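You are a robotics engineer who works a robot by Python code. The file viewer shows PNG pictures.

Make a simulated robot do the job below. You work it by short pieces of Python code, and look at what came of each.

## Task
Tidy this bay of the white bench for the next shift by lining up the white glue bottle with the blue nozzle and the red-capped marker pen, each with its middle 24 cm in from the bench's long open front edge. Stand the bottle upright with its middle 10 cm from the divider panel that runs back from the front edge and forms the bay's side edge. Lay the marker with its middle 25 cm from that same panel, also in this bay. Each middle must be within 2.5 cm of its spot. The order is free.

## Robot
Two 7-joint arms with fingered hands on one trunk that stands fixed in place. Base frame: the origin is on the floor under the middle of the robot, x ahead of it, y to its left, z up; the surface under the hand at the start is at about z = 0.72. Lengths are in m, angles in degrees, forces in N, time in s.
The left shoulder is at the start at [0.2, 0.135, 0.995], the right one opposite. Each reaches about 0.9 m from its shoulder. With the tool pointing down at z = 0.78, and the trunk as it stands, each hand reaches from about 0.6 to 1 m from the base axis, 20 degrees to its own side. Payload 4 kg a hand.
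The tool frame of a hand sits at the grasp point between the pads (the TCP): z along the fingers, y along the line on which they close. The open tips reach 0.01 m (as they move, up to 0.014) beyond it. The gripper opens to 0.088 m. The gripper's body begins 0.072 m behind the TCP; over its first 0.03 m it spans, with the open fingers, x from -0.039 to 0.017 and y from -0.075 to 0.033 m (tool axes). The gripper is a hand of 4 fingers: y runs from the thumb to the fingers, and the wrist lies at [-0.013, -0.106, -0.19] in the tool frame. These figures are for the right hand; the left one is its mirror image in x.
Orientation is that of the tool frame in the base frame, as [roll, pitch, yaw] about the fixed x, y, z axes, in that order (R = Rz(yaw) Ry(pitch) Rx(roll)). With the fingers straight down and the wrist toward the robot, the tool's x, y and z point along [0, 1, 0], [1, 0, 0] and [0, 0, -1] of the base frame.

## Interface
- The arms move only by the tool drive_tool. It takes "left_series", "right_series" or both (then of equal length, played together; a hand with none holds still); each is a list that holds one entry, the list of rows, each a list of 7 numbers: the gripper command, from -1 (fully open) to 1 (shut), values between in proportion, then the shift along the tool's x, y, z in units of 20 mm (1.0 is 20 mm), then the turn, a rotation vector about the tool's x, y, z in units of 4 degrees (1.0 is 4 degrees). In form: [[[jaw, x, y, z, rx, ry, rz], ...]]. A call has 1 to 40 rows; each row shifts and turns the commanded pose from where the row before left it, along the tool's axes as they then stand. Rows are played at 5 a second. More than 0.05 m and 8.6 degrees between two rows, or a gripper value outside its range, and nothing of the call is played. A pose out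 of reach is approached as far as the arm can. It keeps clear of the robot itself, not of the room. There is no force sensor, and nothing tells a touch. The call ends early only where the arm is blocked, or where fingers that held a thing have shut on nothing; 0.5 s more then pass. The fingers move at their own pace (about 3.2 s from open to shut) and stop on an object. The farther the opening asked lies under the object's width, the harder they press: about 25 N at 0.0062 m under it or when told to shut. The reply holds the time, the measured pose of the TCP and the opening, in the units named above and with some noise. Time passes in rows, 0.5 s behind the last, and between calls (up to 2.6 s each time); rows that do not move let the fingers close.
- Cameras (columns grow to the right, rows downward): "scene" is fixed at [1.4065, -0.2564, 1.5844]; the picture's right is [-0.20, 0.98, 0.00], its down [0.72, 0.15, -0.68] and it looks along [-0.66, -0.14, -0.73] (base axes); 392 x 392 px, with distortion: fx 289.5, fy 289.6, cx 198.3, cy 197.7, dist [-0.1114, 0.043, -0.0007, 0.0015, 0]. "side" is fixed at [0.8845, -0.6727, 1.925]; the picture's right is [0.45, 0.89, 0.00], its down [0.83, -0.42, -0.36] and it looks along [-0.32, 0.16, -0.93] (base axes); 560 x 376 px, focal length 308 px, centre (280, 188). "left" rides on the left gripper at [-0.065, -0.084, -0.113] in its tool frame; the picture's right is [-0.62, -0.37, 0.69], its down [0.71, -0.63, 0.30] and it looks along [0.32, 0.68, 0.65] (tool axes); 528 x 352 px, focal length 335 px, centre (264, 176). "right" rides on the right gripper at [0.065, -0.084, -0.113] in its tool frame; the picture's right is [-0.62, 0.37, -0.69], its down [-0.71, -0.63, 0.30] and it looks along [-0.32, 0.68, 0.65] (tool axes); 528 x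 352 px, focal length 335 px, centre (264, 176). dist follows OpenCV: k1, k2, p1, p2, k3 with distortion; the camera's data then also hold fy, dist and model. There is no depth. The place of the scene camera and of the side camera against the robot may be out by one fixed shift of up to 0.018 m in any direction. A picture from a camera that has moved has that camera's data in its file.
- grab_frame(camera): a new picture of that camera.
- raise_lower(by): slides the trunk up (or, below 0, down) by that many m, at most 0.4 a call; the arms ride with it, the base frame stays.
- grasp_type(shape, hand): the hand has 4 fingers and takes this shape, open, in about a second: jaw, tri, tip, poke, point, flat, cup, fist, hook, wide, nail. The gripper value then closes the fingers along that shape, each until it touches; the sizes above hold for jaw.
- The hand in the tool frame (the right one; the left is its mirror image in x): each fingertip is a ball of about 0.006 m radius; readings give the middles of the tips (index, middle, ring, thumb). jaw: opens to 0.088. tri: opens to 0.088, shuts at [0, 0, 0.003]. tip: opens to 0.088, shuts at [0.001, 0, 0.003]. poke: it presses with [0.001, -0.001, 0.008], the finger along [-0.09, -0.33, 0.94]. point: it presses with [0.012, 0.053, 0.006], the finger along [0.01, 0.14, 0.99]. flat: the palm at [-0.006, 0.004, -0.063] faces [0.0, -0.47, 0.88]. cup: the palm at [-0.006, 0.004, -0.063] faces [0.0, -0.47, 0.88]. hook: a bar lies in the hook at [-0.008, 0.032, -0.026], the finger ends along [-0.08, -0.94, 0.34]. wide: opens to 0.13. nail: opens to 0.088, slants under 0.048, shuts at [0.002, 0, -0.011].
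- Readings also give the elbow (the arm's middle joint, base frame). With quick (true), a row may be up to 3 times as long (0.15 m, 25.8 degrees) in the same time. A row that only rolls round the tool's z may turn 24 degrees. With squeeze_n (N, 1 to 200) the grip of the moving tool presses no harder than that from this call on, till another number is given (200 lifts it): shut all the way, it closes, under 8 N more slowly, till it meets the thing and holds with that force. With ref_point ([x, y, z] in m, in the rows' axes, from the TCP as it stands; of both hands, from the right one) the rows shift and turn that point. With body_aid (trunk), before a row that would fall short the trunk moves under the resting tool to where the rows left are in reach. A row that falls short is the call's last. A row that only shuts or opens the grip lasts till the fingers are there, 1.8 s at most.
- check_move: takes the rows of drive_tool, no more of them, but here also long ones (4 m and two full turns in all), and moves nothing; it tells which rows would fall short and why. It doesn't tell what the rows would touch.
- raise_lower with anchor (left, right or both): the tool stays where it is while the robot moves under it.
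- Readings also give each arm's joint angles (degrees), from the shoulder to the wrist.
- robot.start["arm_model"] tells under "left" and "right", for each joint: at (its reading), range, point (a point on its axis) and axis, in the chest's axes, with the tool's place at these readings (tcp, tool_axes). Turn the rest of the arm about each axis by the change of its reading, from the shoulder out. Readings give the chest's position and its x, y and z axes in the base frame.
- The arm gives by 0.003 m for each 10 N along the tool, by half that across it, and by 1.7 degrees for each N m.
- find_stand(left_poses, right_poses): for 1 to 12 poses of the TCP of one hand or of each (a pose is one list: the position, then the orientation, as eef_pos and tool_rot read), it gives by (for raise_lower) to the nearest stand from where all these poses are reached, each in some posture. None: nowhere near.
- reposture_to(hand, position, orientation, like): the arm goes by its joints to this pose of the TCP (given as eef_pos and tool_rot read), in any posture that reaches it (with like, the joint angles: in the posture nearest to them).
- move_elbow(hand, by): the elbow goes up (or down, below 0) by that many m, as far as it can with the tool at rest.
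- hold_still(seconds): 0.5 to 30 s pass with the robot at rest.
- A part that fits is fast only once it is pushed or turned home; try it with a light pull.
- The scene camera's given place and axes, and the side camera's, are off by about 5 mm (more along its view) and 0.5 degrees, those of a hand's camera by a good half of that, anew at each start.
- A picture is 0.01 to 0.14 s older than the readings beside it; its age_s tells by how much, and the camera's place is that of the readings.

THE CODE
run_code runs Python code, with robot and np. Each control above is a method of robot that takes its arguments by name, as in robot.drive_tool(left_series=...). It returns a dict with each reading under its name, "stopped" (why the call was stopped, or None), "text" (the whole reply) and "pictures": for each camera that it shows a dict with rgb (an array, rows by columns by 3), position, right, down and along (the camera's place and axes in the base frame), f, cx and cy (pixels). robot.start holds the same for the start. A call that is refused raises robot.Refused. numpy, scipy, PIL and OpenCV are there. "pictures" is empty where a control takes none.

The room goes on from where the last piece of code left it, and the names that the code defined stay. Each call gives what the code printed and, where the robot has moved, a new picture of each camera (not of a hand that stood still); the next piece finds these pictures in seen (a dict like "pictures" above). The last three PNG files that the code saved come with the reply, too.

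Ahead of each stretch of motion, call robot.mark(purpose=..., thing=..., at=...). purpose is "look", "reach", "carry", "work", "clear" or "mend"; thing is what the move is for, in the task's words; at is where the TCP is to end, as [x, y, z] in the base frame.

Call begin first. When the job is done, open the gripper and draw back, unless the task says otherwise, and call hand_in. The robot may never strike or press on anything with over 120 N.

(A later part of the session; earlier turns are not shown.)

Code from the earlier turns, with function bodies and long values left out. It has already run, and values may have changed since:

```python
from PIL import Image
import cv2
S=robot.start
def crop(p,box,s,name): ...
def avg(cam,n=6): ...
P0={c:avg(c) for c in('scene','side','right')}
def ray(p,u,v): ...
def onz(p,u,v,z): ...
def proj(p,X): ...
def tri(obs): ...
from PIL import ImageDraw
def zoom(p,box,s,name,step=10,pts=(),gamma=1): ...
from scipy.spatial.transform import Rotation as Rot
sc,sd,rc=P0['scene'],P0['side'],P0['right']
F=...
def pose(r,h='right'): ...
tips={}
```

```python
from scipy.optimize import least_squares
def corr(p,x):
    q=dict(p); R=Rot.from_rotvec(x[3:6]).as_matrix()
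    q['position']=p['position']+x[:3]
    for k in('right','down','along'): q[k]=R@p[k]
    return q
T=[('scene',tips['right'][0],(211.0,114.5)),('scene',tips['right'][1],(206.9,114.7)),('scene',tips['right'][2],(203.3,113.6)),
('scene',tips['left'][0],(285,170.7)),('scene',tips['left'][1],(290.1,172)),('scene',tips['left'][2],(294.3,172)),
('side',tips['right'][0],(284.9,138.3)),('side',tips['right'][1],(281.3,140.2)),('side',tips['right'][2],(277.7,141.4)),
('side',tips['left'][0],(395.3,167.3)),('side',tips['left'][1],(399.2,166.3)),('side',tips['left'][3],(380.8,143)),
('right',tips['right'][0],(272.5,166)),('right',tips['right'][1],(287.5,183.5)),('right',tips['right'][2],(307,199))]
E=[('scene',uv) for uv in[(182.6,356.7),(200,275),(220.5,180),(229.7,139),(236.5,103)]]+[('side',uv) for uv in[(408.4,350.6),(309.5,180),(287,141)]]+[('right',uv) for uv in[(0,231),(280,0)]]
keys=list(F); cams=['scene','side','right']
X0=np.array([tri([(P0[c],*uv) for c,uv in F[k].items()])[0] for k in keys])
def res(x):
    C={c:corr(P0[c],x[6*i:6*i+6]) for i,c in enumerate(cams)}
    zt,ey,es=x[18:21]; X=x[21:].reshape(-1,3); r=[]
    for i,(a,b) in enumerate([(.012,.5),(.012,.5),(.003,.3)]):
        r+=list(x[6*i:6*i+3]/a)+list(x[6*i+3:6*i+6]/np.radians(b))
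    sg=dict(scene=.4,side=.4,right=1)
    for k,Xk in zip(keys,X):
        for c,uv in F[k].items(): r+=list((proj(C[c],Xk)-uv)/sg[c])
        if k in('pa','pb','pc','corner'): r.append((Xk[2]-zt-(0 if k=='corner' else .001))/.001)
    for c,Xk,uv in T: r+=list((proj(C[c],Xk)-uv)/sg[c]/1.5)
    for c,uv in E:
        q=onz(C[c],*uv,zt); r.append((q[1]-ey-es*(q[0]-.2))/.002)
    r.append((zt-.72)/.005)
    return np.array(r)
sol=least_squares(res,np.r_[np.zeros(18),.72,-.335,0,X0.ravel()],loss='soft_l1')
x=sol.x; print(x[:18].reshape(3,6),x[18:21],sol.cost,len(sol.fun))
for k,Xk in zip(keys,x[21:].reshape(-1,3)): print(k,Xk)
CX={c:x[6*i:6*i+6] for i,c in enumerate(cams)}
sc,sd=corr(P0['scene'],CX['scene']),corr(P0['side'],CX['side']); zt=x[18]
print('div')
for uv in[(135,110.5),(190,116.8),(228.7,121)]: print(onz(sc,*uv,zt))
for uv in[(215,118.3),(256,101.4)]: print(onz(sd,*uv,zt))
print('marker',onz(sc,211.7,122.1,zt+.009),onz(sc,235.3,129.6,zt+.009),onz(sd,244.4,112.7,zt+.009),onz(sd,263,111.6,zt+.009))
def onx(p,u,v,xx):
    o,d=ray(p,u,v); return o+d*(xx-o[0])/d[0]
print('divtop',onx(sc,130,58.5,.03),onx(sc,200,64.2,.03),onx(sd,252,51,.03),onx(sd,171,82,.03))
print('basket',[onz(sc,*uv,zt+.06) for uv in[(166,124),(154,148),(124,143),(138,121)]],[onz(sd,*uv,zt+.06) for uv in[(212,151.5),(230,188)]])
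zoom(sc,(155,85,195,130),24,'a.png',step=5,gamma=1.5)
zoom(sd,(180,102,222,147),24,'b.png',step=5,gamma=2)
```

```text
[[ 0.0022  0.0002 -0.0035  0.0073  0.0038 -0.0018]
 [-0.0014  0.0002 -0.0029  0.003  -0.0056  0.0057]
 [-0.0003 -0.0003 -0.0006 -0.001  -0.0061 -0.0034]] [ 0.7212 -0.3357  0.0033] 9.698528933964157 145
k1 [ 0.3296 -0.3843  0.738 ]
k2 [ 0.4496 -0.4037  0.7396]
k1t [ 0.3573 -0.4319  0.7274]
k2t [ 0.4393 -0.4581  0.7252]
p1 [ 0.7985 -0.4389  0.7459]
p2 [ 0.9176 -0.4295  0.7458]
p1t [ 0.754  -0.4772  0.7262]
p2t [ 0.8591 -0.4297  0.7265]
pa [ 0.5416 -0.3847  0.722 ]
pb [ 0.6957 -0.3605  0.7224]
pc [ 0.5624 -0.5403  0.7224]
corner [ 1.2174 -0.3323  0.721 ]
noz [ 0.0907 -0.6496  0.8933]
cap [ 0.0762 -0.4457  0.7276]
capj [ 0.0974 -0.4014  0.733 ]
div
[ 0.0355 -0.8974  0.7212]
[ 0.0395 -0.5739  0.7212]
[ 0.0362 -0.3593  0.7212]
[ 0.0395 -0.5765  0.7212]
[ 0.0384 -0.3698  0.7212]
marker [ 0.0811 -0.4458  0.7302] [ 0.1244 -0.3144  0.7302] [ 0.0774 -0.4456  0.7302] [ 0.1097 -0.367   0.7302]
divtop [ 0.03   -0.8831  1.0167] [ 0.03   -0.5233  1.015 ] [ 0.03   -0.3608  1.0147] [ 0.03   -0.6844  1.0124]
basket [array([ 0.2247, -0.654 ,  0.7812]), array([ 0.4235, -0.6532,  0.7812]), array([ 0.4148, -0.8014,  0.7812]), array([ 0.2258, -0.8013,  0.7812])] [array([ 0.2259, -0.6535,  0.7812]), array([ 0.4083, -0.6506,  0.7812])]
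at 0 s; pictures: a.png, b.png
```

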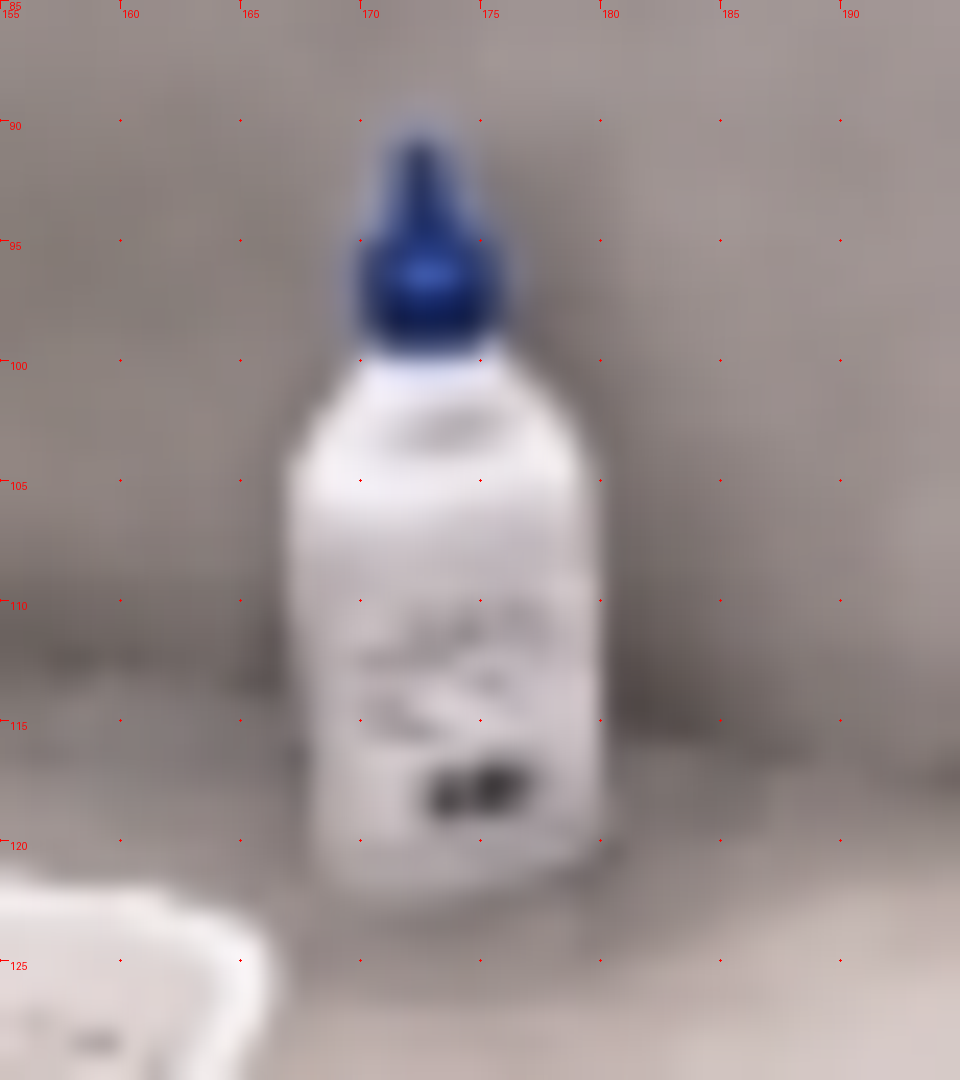

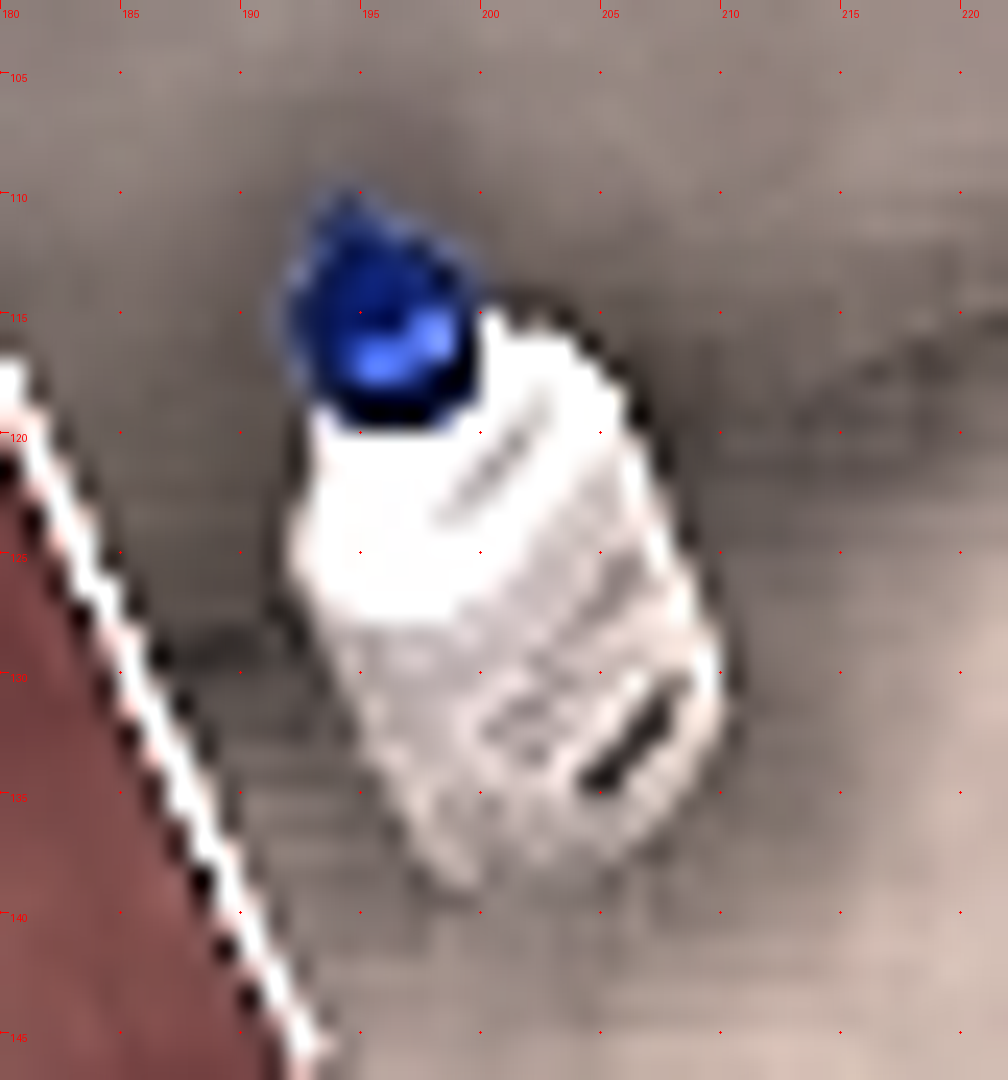

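```python
from scipy.interpolate import PchipInterpolator
def Rdown(a,lean=0,pitch=0):
    # a: heading of tool y in degrees; lean about tool y; pitch about tool x
    return (Rot.from_euler('xyz',[180,0,90+a],degrees=True)*Rot.from_euler('y',lean,degrees=True)*Rot.from_euler('x',pitch,degrees=True)).as_matrix()
def eul(R): return list(Rot.from_matrix(R).as_euler('xyz',degrees=True))
def mkrows(p,R,path):
    rows=[]
    for g,q,Q in path:
        d=R.T@(np.array(q)-p); w=Rot.from_matrix(R.T@Q).as_rotvec(degrees=True)
        assert np.linalg.norm(d)<.05 and np.linalg.norm(w)<8.6,(d,w)
        rows.append([float(g)]+[float(v) for v in d/.02]+[float(v) for v in w/4]); p,R=np.array(q),Q
    return rows
def ease(n,a=.2):
    t=(np.arange(n)+.5)/n; v=np.minimum(1,np.minimum(t,1-t)/a); return np.cumsum(v)/v.sum()
def gval(w): return 1-2*w/.088
AM=S['arm_model']['right']; CH=np.array(S['chest position'])
def fk(q,ch=CH):
    R=np.eye(3);t=np.zeros(3);pts=[]
    for i in range(7):
        a=np.array(AM['axis'][i]);c=np.array(AM['point'][i]); pts.append(R@c+t+ch)
        Ri=Rot.from_rotvec(a/np.linalg.norm(a)*np.radians(q[i]-AM['at'][i])).as_matrix()
        t=t+R@(c-Ri@c);R=R@Ri
    return R@np.array(AM['tcp'])+t+ch,R@np.array(AM['tool_axes']).T,np.array(pts)
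lo,hi=np.array(AM['range']).T
def ik(p,R,q0,ch=CH):
    def f(q):
        a,B,_=fk(q,ch); return np.r_[(a-p)*1000,Rot.from_matrix(B.T@R).as_rotvec(degrees=True)*3,(q-q0)*.01]
    s=least_squares(f,np.clip(q0,lo+.1,hi-.1),bounds=(lo,hi)); return s.x,np.linalg.norm(s.fun[:6])
W=np.array([-.013,-.106,-.19])
p0,R0=pose(S); w0=p0+R0@W
aM=-201; pre=np.array([.128,-.390,.80]); w1=pre+Rdown(aM)@W
path1=[]
for s in ease(31):
    Q=Rdown(aM*s); w=w0+(w1-w0)*s+np.array([.015,-.01,.01])*np.sin(np.pi*s)
    path1.append((-1+(gval(.036)+1)*min(1,s*1.3),w-Q@W,Q))
q=np.array(AM['at'])
for i,(g,p,Q) in enumerate(path1+[(0,np.array([.103,-.38,.735]),Rdown(aM))]):
    q,e=ik(p,Q,q)
    if i%3==0 or i>29: print(i,p,q.round(0),round(e,2),fk(q)[2][3])
rows=mkrows(p0,R0,path1)
ext=mkrows(pre,Rdown(aM),[(0,(pre+[.103,-.38,.735])/2,Rdown(aM)),(0,[.103,-.38,.735],Rdown(aM))])
print(robot.check_move(right_series=[rows+ext])['text'])
```

```text
0 [ 0.3501 -0.413   0.9699] [  77.    0.   -5.  134.   50.   51. -115.] 0.0 [ 0.2053 -0.172   1.3556]
3 [ 0.3522 -0.4323  0.9631] [  77.    1.   -4.  134.   54.   45. -110.] 0.0 [ 0.2069 -0.178   1.3549]
6 [ 0.3461 -0.4726  0.9483] [  76.    3.   -4.  135.   63.   31. -102.] 0.0 [ 0.2106 -0.1913  1.3529]
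9 [ 0.3221 -0.5104  0.9306] [ 76.   6.  -4. 136.  77.  15. -96.] 0.0 [ 0.2151 -0.2072  1.3498]
12 [ 0.284  -0.5329  0.9119] [  53.   10.  -29.  137.  124.    5. -122.] 0.02 [ 0.2422 -0.2202  1.3447]
15 [ 0.2384 -0.5359  0.8917] [  28.   21.  -59.  138.  146.    5. -120.] 0.0 [ 0.3126 -0.2298  1.326 ]
18 [ 0.1932 -0.5188  0.8702] [  25.   30.  -65.  140.  158.   -0. -109.] 0.0 [ 0.3606 -0.2454  1.3003]
21 [ 0.156  -0.4842  0.8473] [ 26.  36. -65. 141. 164.  -8. -94.] 0.0 [ 0.3871 -0.2644  1.2767]
24 [ 0.1331 -0.4381  0.8235] [ 32.  38. -59. 143. 164. -18. -72.] 0.0 [ 0.3856 -0.2871  1.2662]
27 [ 0.1276 -0.4019  0.8059] [ 39.  38. -51. 144. 164. -24. -56.] 0.0 [ 0.367  -0.3067  1.2665]
30 [ 0.128 -0.39   0.8  ] [ 42.  37. -47. 144. 164. -26. -51.] 0.0 [ 0.3574 -0.3139  1.2676]
31 [ 0.103 -0.38   0.735] [ 52.  50. -40. 144. 164. -12. -48.] 0.0 [ 0.3631 -0.3808  1.2046]
every row is in reach
right fingertips at the last pose, as now bent (base frame): [[0.054, -0.368, 0.732], [0.058, -0.354, 0.731], [0.063, -0.341, 0.734], [0.148, -0.398, 0.734]]
at 0 s; pictures: scene, side
```

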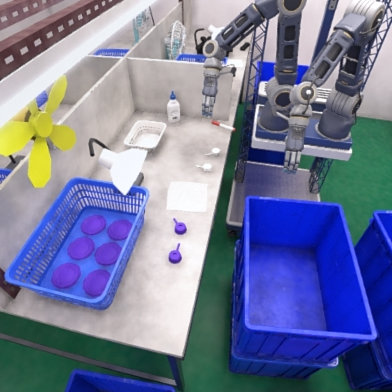

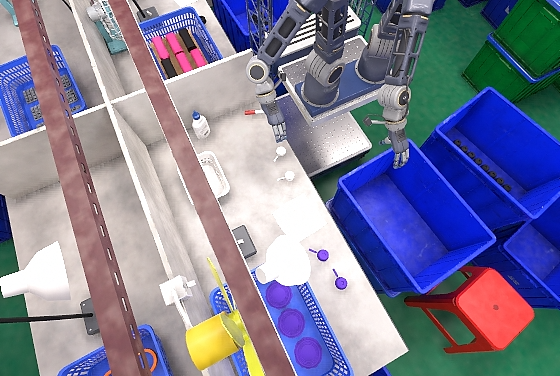

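```python
def show(r):
    print({k:r[k] for k in r if k.startswith('right') or k in('t','stopped','chest position')})
robot.mark(purpose='reach',thing='red-capped marker pen',at=[.103,-.380,.735])
r=robot.grasp_type(shape='tri',hand='right'); show(r)
r=robot.drive_tool(right_series=[mkrows(*pose(r),path1)]); show(r)
P1={c:avg(c,4) for c in('scene','side','right')}; r1=r
zoom(P1['right'],(0,0,528,352),2,'a.png',step=50)
```

```text
{'stopped': None, 't': 0.9, 'right_eef_pos': [0.3493, -0.4112, 0.9704], 'right_tool_rot': [-179.9, 0.0, 90.0], 'right_width': 0.0863, 'right_shape': 'tri', 'right_fingertips': [[0.0074, 0.0495, 0.002], [-0.0078, 0.0505, 0.003], [-0.021, -0.0058, -0.0407], [0.0004, -0.0505, 0.0009]], 'right_joint angles': [77.0, -0.1, -4.7, 134.0, 49.1, 51.9, -115.0], 'right_elbow': [0.2044, -0.1734, 1.3549], 'chest position': [0.2008, 0.0003, 0.9947]}
{'stopped': None, 't': 8.1, 'right_eef_pos': [0.1265, -0.3903, 0.7994], 'right_tool_rot': [-179.7, -0.1, -110.8], 'right_width': 0.037, 'right_shape': 'tri', 'right_fingertips': [[0.0066, 0.0238, 0.0029], [-0.0071, 0.0236, 0.0024], [-0.0205, -0.0062, -0.0458], [0.0, -0.0251, 0.0023]], 'right_joint angles': [53.9, 31.2, -34.0, 144.2, 145.9, -29.8, -32.7], 'right_elbow': [0.3068, -0.3199, 1.2863], "right joints allow a turn about the tool's z of": [70.0, 0.0], 'chest position': [0.2008, 0.0002, 0.9947]}
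at 8 s; pictures: scene, right, side, a.png
```

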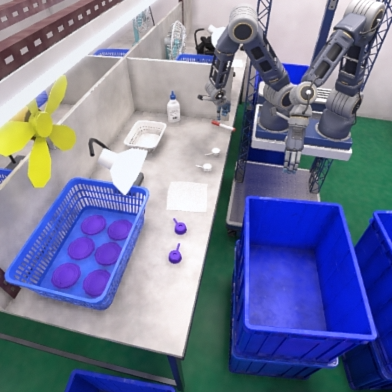

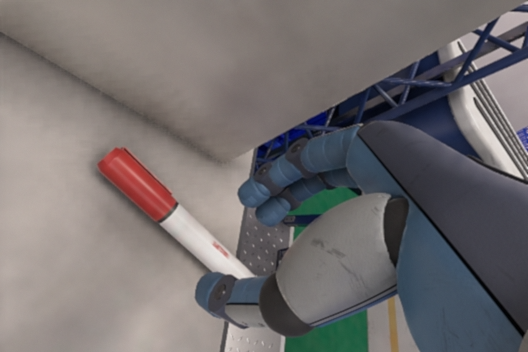

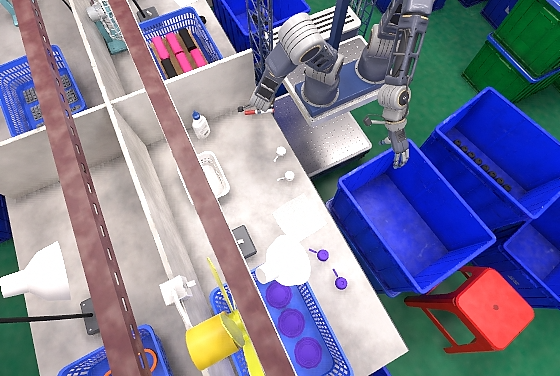

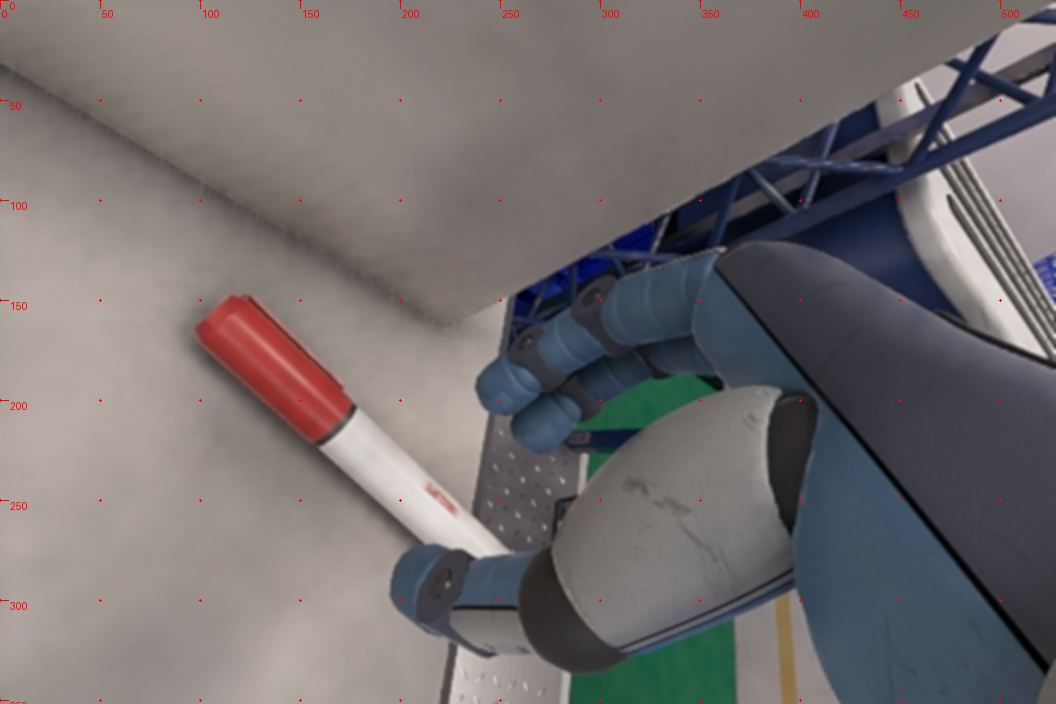

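```python
def hc(p,r):
    R=pose(r)[1]@R0.T; x=CX['right']; return corr(p,np.r_[R@x[:3],R@x[3:]])
for h in(P1['right'],hc(P1['right'],r1)):
    print('tips',proj(h,pose(r1)[0]+np.array(r1['right_fingertips'])@pose(r1)[1].T))
    print('div',[onz(h,*uv,zt) for uv in[(0,32),(100,91),(224,163.5)]])
    print('edge',[onz(h,*uv,zt) for uv in[(253,150),(235,255),(219.5,350)]])
    a=onz(h,108,156.5,zt+.0095);b=onz(h,167,211.5,zt+.0095);c=onz(h,226,269.5,zt+.009)
    print(a,b,c,np.degrees(np.arctan2(*(c-a)[1::-1])))
    print('cap d',np.linalg.norm(onz(h,158.5,221.5,zt+.0095)-onz(h,176.5,202,zt+.0095)))
    print(tri([(h,108,156.5),(sc,211.7,122.1),(sd,244.4,112.7)]),tri([(h,224,163.5),(sc,228.7,121)]))
zoom(P1['right'],(80,130,300,320),5,'a.png',step=20)
zoom(P1['scene'],(185,55,260,140),12,'b.png')
zoom(P1['side'],(225,60,300,130),12,'c.png')
```

```text
tips [[256.5914 192.3502]
 [273.6609 210.827 ]
 [358.8625 260.1133]
 [222.0032 281.7466]]
div [array([ 0.0426, -0.5189,  0.7212]), array([ 0.0423, -0.4643,  0.7212]), array([ 0.0413, -0.3651,  0.7212])]
edge [array([ 0.0126, -0.3396,  0.7212]), array([ 0.1071, -0.3387,  0.7212]), array([ 0.1688, -0.3375,  0.7212])]
[ 0.086  -0.4461  0.7307] [ 0.1019 -0.4026  0.7307] [ 0.1224 -0.3506  0.7302] 69.15392734975713
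cap d 0.018087131936956866
(array([ 0.0831, -0.446 ,  0.7321]), [np.float64(0.0032154582291383516), np.float64(0.0007212040835418651), np.float64(0.0036508505006915964)]) (array([ 0.0367, -0.3609,  0.7188]), [np.float64(0.0028017359060812617), np.float64(0.0028017359060812726)])
tips [[255.2672 191.6918]
 [272.415  210.1574]
 [358.0917 258.7645]
 [221.0268 281.2641]]
div [array([ 0.0418, -0.5176,  0.7212]), array([ 0.0416, -0.4631,  0.7212]), array([ 0.0406, -0.3635,  0.7212])]
edge [array([ 0.0117, -0.3377,  0.7212]), array([ 0.1068, -0.3375,  0.7212]), array([ 0.1687, -0.3367,  0.7212])]
[ 0.0855 -0.445   0.7307] [ 0.1015 -0.4015  0.7307] [ 0.1221 -0.3495  0.7302] 68.99343710713522
cap d 0.018163374459046942
(array([ 0.0829, -0.4456,  0.7321]), [np.float64(0.00296709729420768), np.float64(0.0006601555213015413), np.float64(0.0035429059464983947)]) (array([ 0.0373, -0.3605,  0.7198]), [np.float64(0.0021905375558432154), np.float64(0.0021905375558433013)])
at 8 s; pictures: a.png, b.png, c.png
```

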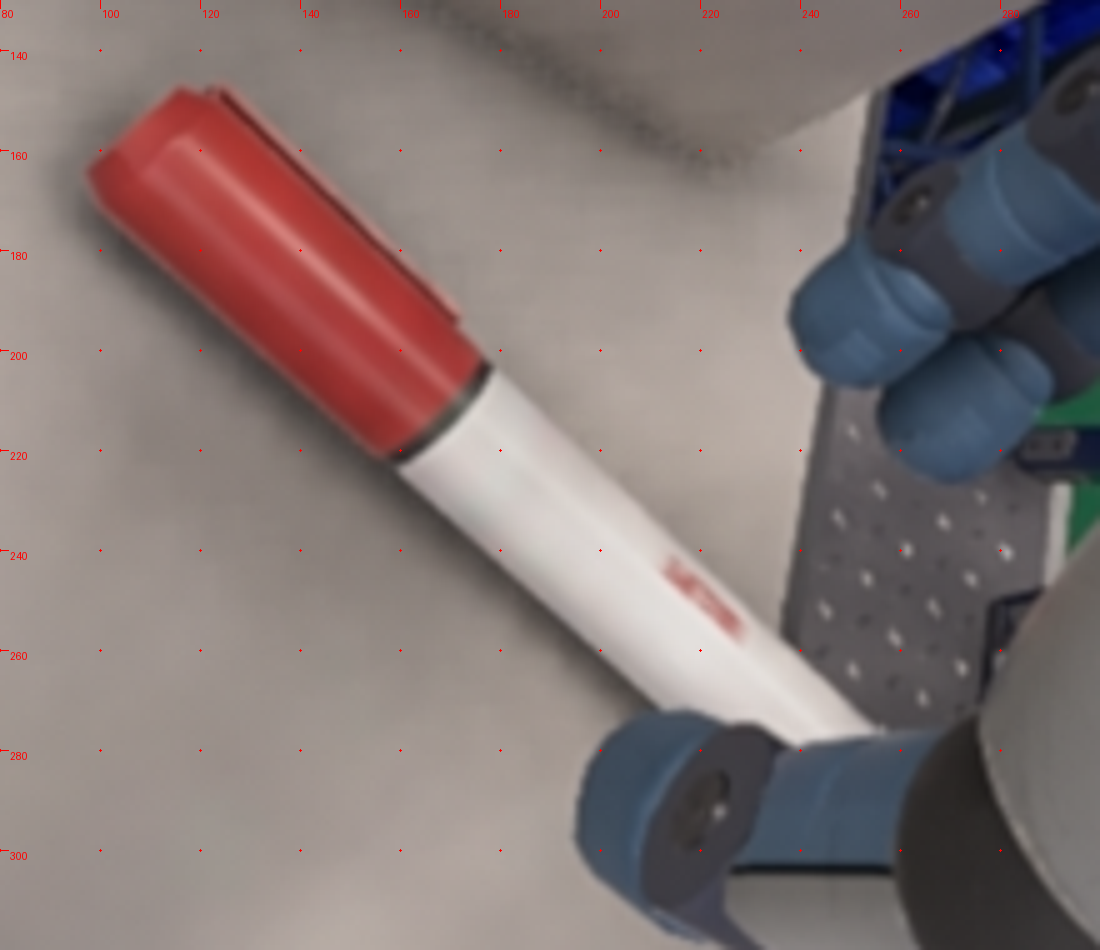

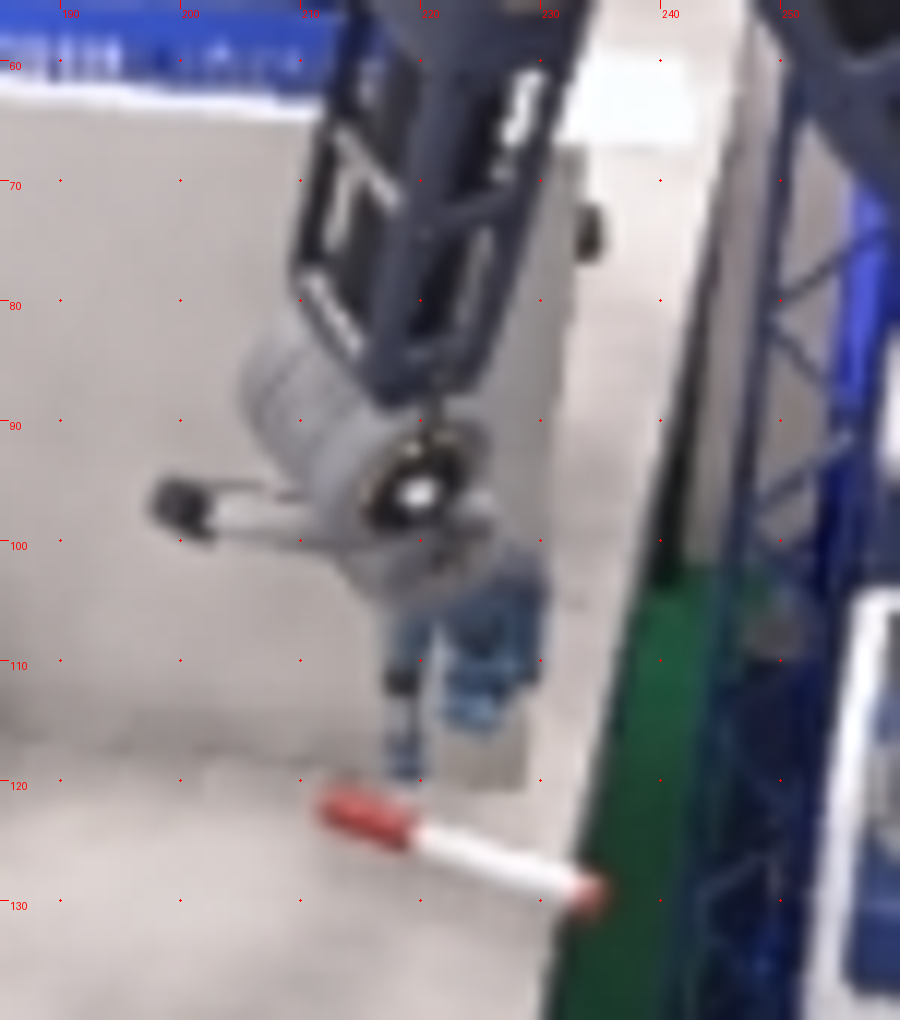

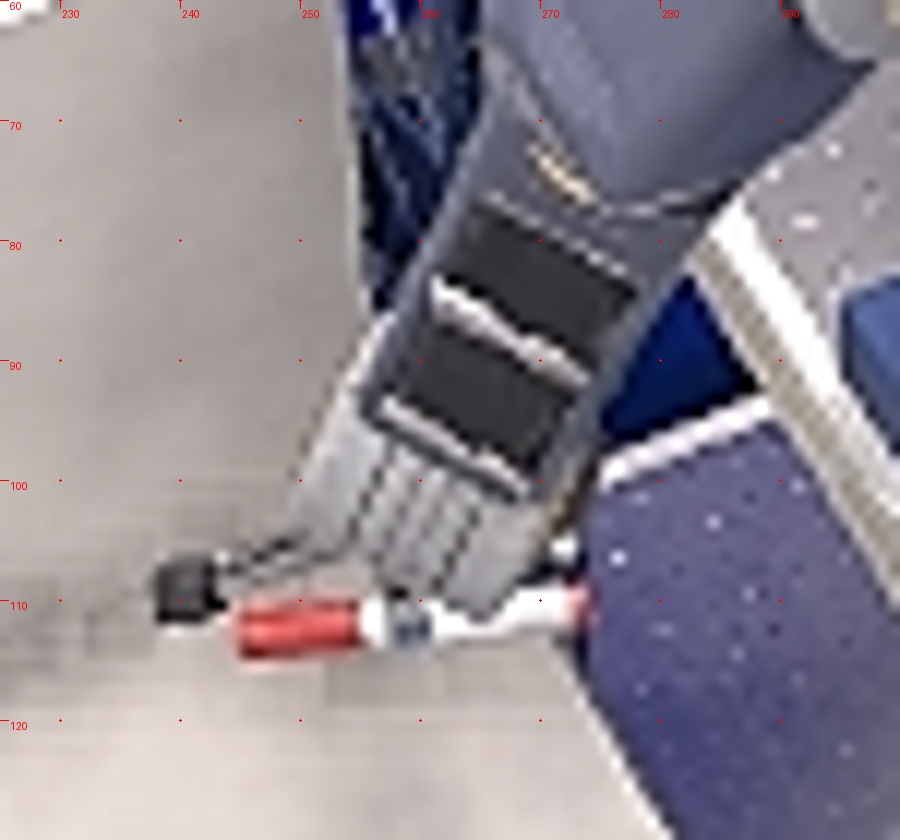

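```python
def now(n=4):
    rs=[robot.grab_frame(camera='right') for i in range(n)]
    if 'right_eef_pos' not in rs[0]: return pose(r)
    return np.mean([pose(x)[0] for x in rs],0),Rot.from_matrix([pose(x)[1] for x in rs]).mean().as_matrix()
def bez(P,s):
    P=[np.array(p,float) for p in P]
    while len(P)>1: P=[a+(b-a)*s for a,b in zip(P,P[1:])]
    return P[0]
def slerp(A,B,s): return A@Rot.from_rotvec(Rot.from_matrix(A.T@B).as_rotvec()*s).as_matrix()
p,R=now(); print(p,eul(R))
gM=np.array([.109,-.380,.7325])
path=[(gval(.036),bez([p,gM+[0,0,.04],gM],s),slerp(R,Rdown(aM),s)) for s in ease(7,.35)]
robot.mark(purpose='reach',thing='red-capped marker pen',at=list(gM))
r=robot.drive_tool(right_series=[mkrows(p,R,path)]); show(r)
P2=avg('right',4); zoom(P2,(0,0,528,352),2,'a.png',step=50); print(now())
```

```text
[ 0.1265 -0.3903  0.7994] [np.float64(-179.7), np.float64(-0.09999999999999377), np.float64(-110.8)]
{'stopped': None, 't': 9.8, 'right_eef_pos': [0.1074, -0.3802, 0.7319], 'right_tool_rot': [-180.0, 0.1, -111.3], 'right_width': 0.037, 'right_shape': 'tri', 'right_fingertips': [[0.0066, 0.0238, 0.0029], [-0.0071, 0.0236, 0.0024], [-0.0205, -0.0062, -0.0458], [0.0, -0.0251, 0.0023]], 'right_joint angles': [57.8, 46.6, -32.4, 144.3, 139.7, -15.1, -22.8], 'right_elbow': [0.3345, -0.3852, 1.22], "right joints allow a turn about the tool's z of": [80.0, 0.0], 'chest position': [0.2008, 0.0002, 0.9949]}
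(array([ 0.1074, -0.3802,  0.7319]), array([[-0.3633, -0.9317,  0.0006],
       [-0.9317,  0.3633,  0.0016],
       [-0.0017, -0.    , -1.    ]]))
at 10 s; pictures: scene, right, side, a.png
```

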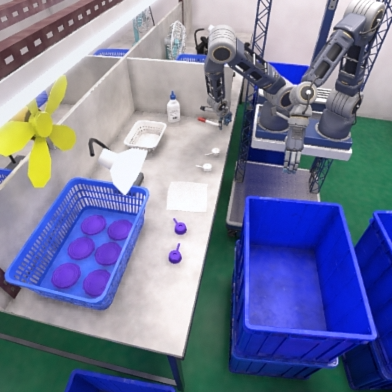

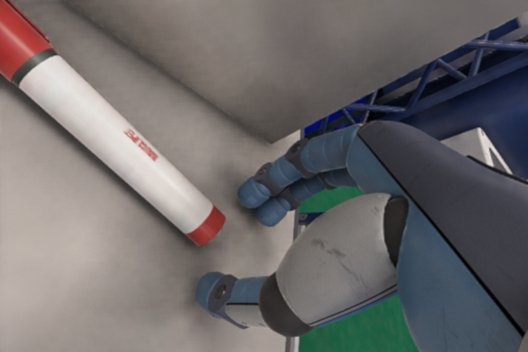

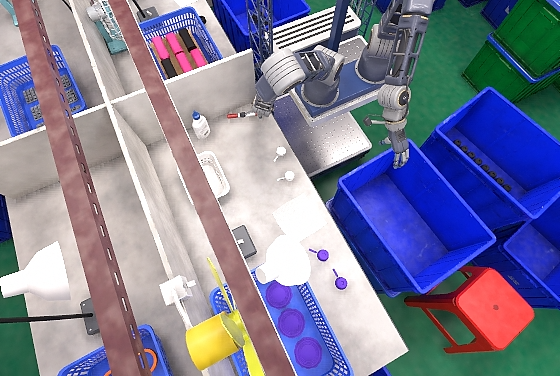

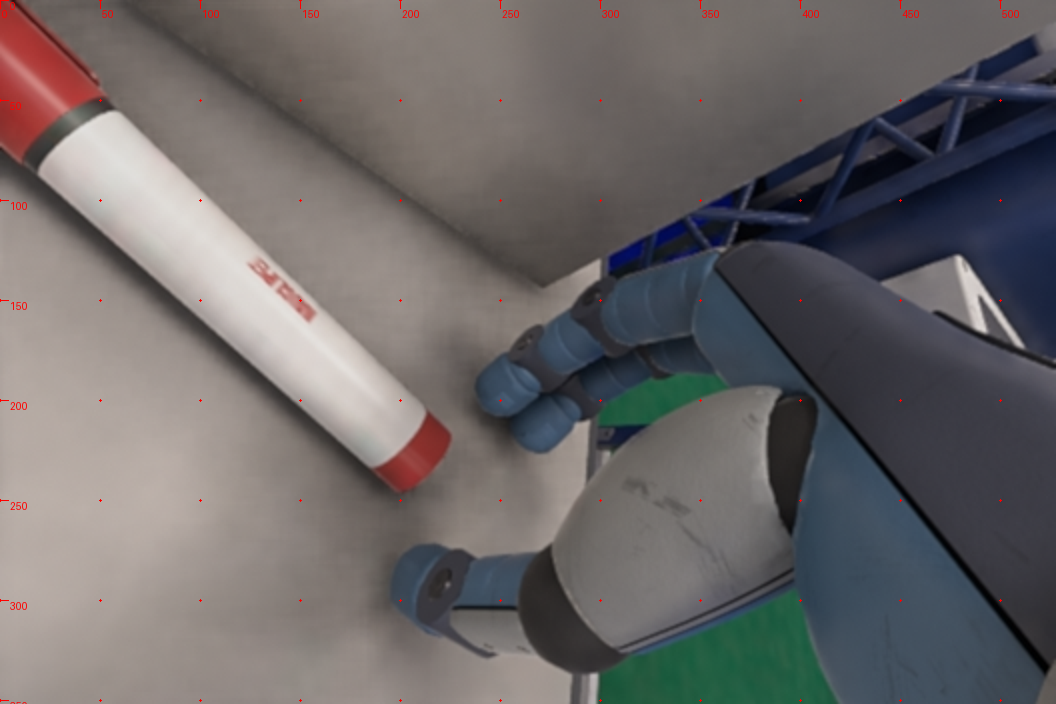

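```python
r2=r
P2={c:avg(c,4) for c in('scene','side','right')}
h=hc(P2['right'],r2)
e=onz(h,212.5,231.5,zt+.0085); m=onz(h,200,219.5,zt+.0085); j=onz(h,39,71,zt+.009)
print(e,m,j,np.degrees(np.arctan2(*(m-j)[1::-1])))
print('div',[onz(h,*uv,zt) for uv in[(66,0),(271,143)]],'edge',[onz(h,*uv,zt) for uv in[(300,131),(285.5,350)]])
h1=hc(P1['right'],r1)
print(tri([(h,271,143),(h1,224,163.5)]))
zoom(P2['side'],(180,85,300,190),9,'a.png')
zoom(P2['right'],(0,0,528,352),2,'b.png',step=50)
d=np.abs(P2['side']['rgb']-P0['side']['rgb']).max(2); Image.fromarray(np.clip(d*3,0,255).astype(np.uint8)).resize((1120,752)).save('c.png')
```

```text
[ 0.1128 -0.3967  0.7297] [ 0.1101 -0.404   0.7297] [ 0.0846 -0.4777  0.7302] 70.90811328628912
div [array([ 0.0405, -0.4841,  0.7212]), array([ 0.04  , -0.3626,  0.7212])] edge [array([ 0.0139, -0.3374,  0.7212]), array([ 0.1507, -0.3365,  0.7212])]
(array([ 0.0429, -0.3652,  0.7242]), [np.float64(0.00012313282472911798), np.float64(0.00012313282472914907)])
at 10 s; pictures: a.png, b.png, c.png
```

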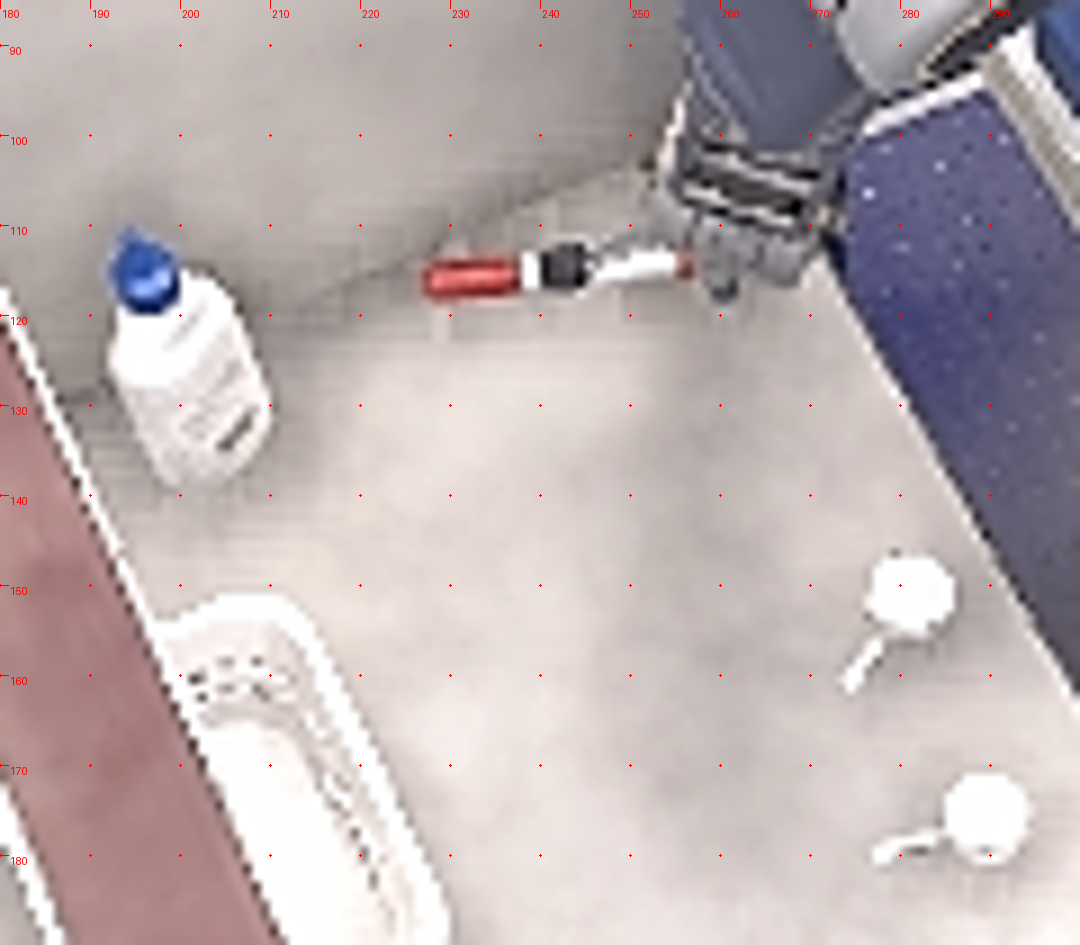

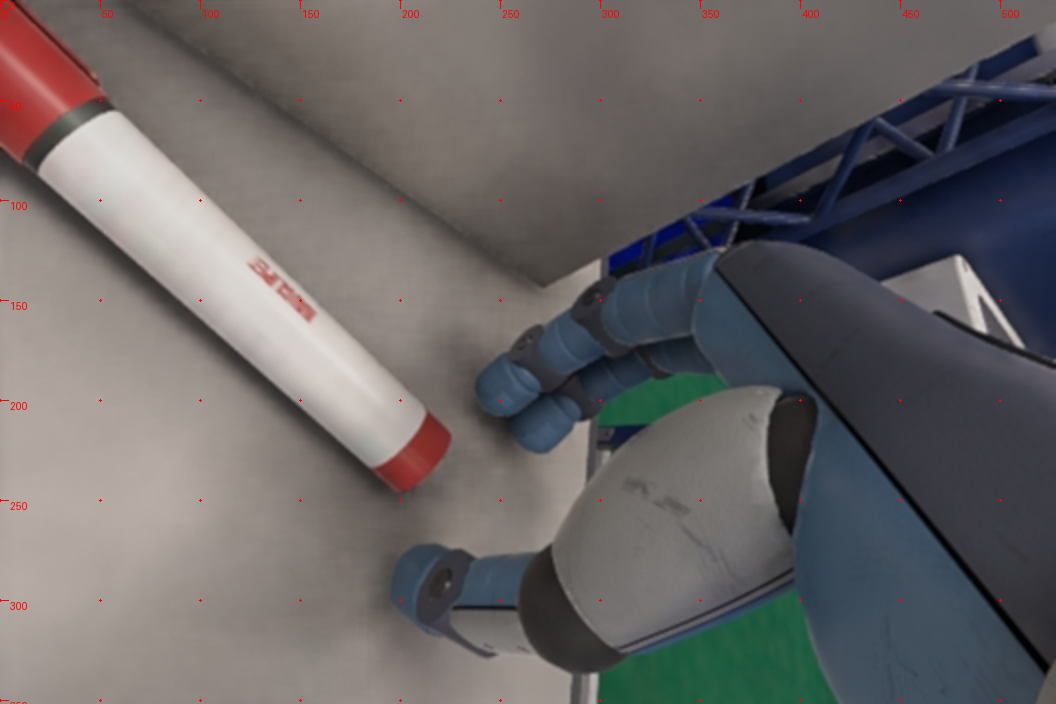

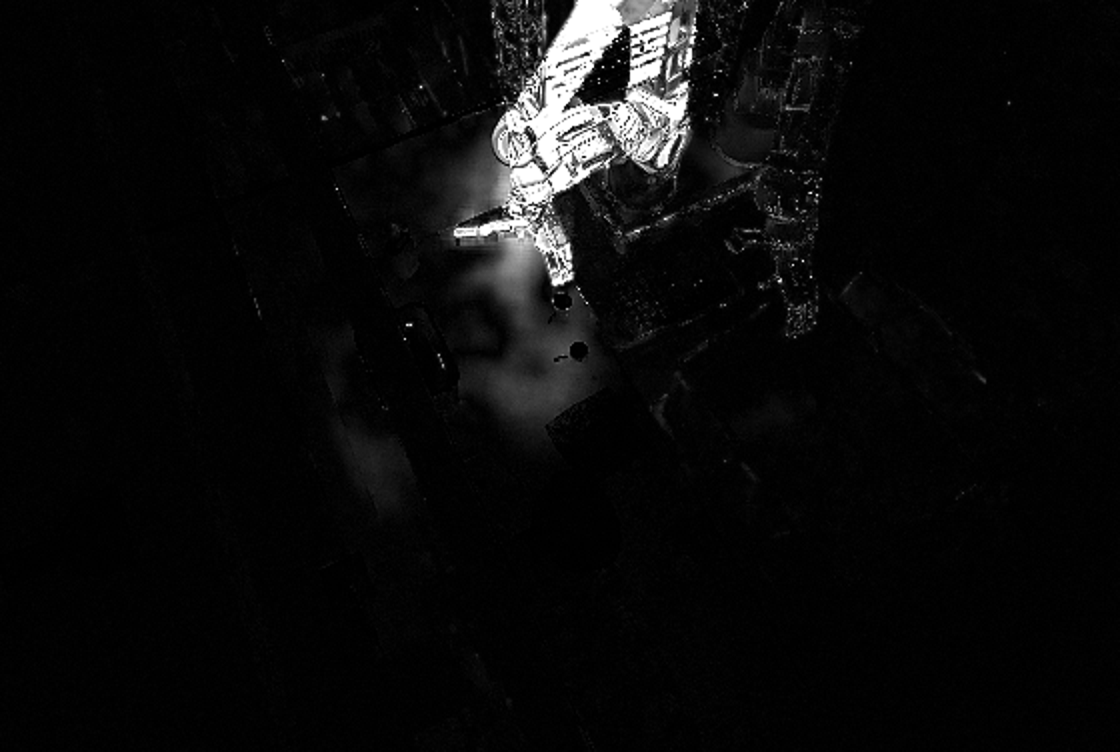

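```python
p,R=pose(r2)
def tool_on_x(h,r,u,v,xx):
    p,R=pose(r);o,d=ray(h,u,v);o=R.T@(o-p);d=R.T@d;return o+d*(xx-o[0])/d[0]
for n,uv,xx in[('tipc',(252,193),.0066),('dip',(263,171),.015),('pip',(297,149),.018),('dip out',(262,164),.010),('pip out',(296,139),.013),('prox',(330,132),.014),('knuck',(360,123),.014),('palm',(385,121),.014),('palm',(420,130),.014)]:
    t=tool_on_x(h,r2,*uv,xx); print(n,t,'toward panel',.945*t[1]+.327*t[0], tool_on_x(h,r2,*uv,xx-.004))
print(onz(sd,227,116.4,zt+.009),onz(sd,257,114.3,zt+.009))
print('barrel',np.linalg.norm(onz(h,186,234,zt+.0085)-onz(h,214,205.5,zt+.0085)))
print('tail in tool',R.T@(e-p),R.T@(j-p))
```

```text
tipc [0.0066 0.0207 0.0016] toward panel 0.021681033424122954 [0.0026 0.0282 0.0097]
dip [ 0.015   0.0207 -0.0139] toward panel 0.024484941996989817 [ 0.011   0.0296 -0.0056]
pip [ 0.018   0.0198 -0.0373] toward panel 0.024618245529092114 [ 0.014   0.0292 -0.0305]
dip out [0.01   0.0407 0.0019] toward panel 0.04174717254543449 [0.006  0.0503 0.0106]
pip out [ 0.013   0.0434 -0.0236] toward panel 0.04529286714371682 [ 0.009   0.0538 -0.0164]
prox [ 0.014   0.0304 -0.0481] toward panel 0.033331153841249433 [ 0.01    0.0399 -0.0428]
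knuck [ 0.014   0.0257 -0.0632] toward panel 0.02886427016643644 [ 0.01    0.0348 -0.0591]
palm [ 0.014   0.0183 -0.0743] toward panel 0.021831595318599302 [ 0.01    0.0268 -0.071 ]
palm [ 0.014   0.0032 -0.0868] toward panel 0.00756954785396222 [ 0.01    0.0105 -0.0846]
[ 0.0606 -0.5246  0.7302] [ 0.1107 -0.3977  0.7302]
barrel 0.019887846086972187
tail in tool [ 0.0134 -0.0111  0.0022] [ 0.0991 -0.0142  0.0015]
at 10 s; pictures: none, as the robot has not moved
```

```python
p,R=pose(r)
aM=-199.5
u=(j-e)/np.linalg.norm(j-e)
gM=e+u*.065; gM[0]+=.0015; gM[2]=.7322; print(gM)
path=[(gval(.036),bez([p,p+[.008,0,.036],gM+[.003,0,.036],gM],s),slerp(R,Rdown(aM),s)) for s in ease(9,.3)]
rows=mkrows(p,R,path)
robot.mark(purpose='mend',thing='red-capped marker pen',at=list(gM))
r=robot.drive_tool(right_series=[rows]); show(r)
P3=avg('right',3); r3=r; zoom(P3,(0,0,528,352),2,'a.png',step=50)
```

```text
[ 0.0929 -0.4581  0.7322]
{'stopped': None, 't': 12.0, 'right_eef_pos': [0.0947, -0.4567, 0.733], 'right_tool_rot': [179.7, 0.0, -109.5], 'right_width': 0.037, 'right_shape': 'tri', 'right_fingertips': [[0.0066, 0.0238, 0.0029], [-0.0071, 0.0236, 0.0024], [-0.0205, -0.0062, -0.0458], [0.0, -0.0251, 0.0023]], 'right_joint angles': [66.5, 46.7, -27.2, 130.5, 142.8, -25.3, -32.6], 'right_elbow': [0.2981, -0.4, 1.2179], "right joints allow a turn about the tool's z of": [90.0, -50.0], 'chest position': [0.2008, 0.0001, 0.9945]}
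at 12 s; pictures: scene, right, side, a.png
```

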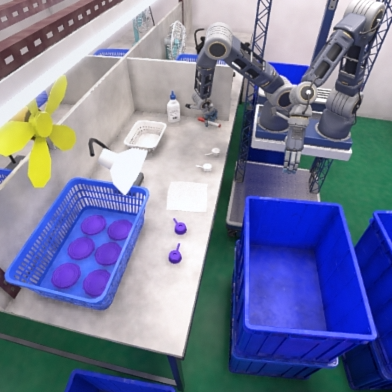

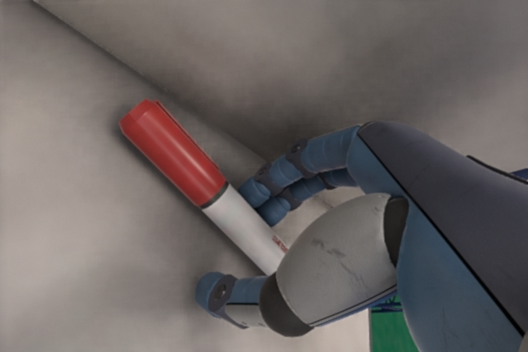

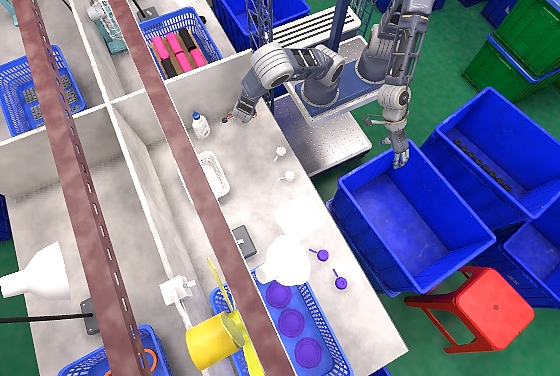

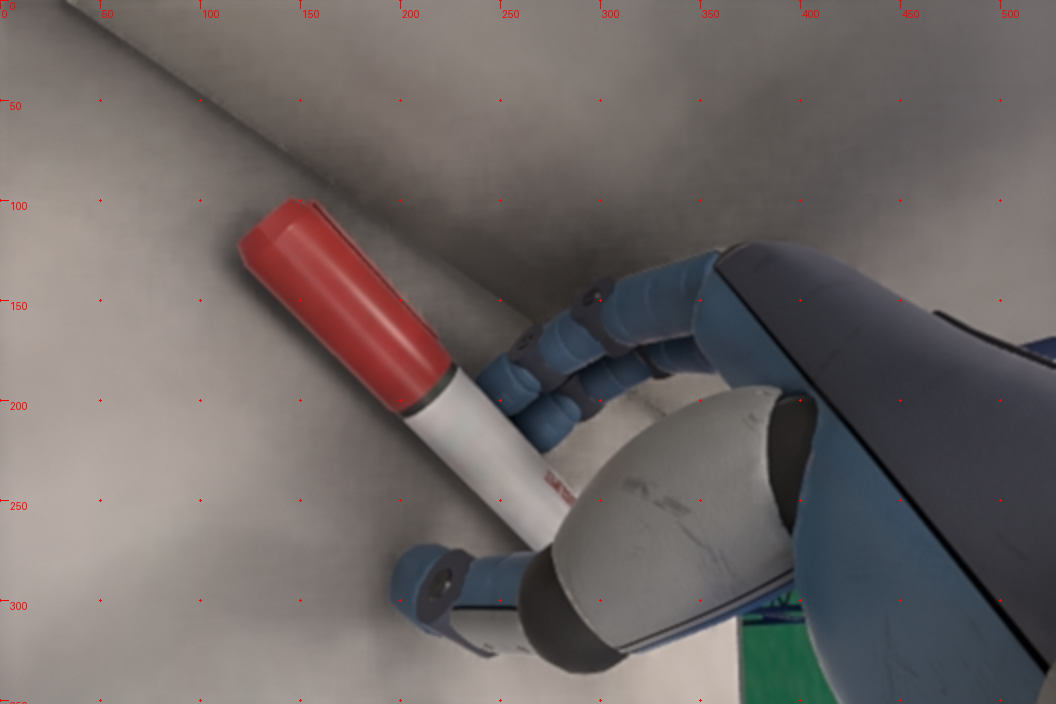

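```python
robot.mark(purpose='reach',thing='red-capped marker pen',at=[.0925,-.456,.732])
r=robot.drive_tool(right_series=[[[1,0,.11,.04,0,0,0],[1,0,0,0,0,0,0]]],squeeze_n=10); show(r)
P4=avg('right',3); r4=r; zoom(P4,(0,0,528,352),2,'a.png',step=50)
```

```text
{'stopped': None, 't': 12.9, 'right_eef_pos': [0.093, -0.4571, 0.7315], 'right_tool_rot': [179.7, 0.0, -109.5], 'right_width': 0.0199, 'right_shape': 'tri', 'right_fingertips': [[0.0068, 0.0149, 0.0043], [-0.0072, 0.0143, 0.002], [-0.0205, -0.0062, -0.0458], [-0.0006, -0.0183, 0.0025]], 'right_joint angles': [66.7, 46.8, -27.4, 130.6, 142.6, -25.0, -32.6], 'right_elbow': [0.2972, -0.404, 1.2187], "right joints allow a turn about the tool's z of": [90.0, -50.0], 'chest position': [0.2008, 0.0001, 0.9945]}
at 13 s; pictures: scene, right, side, a.png
```

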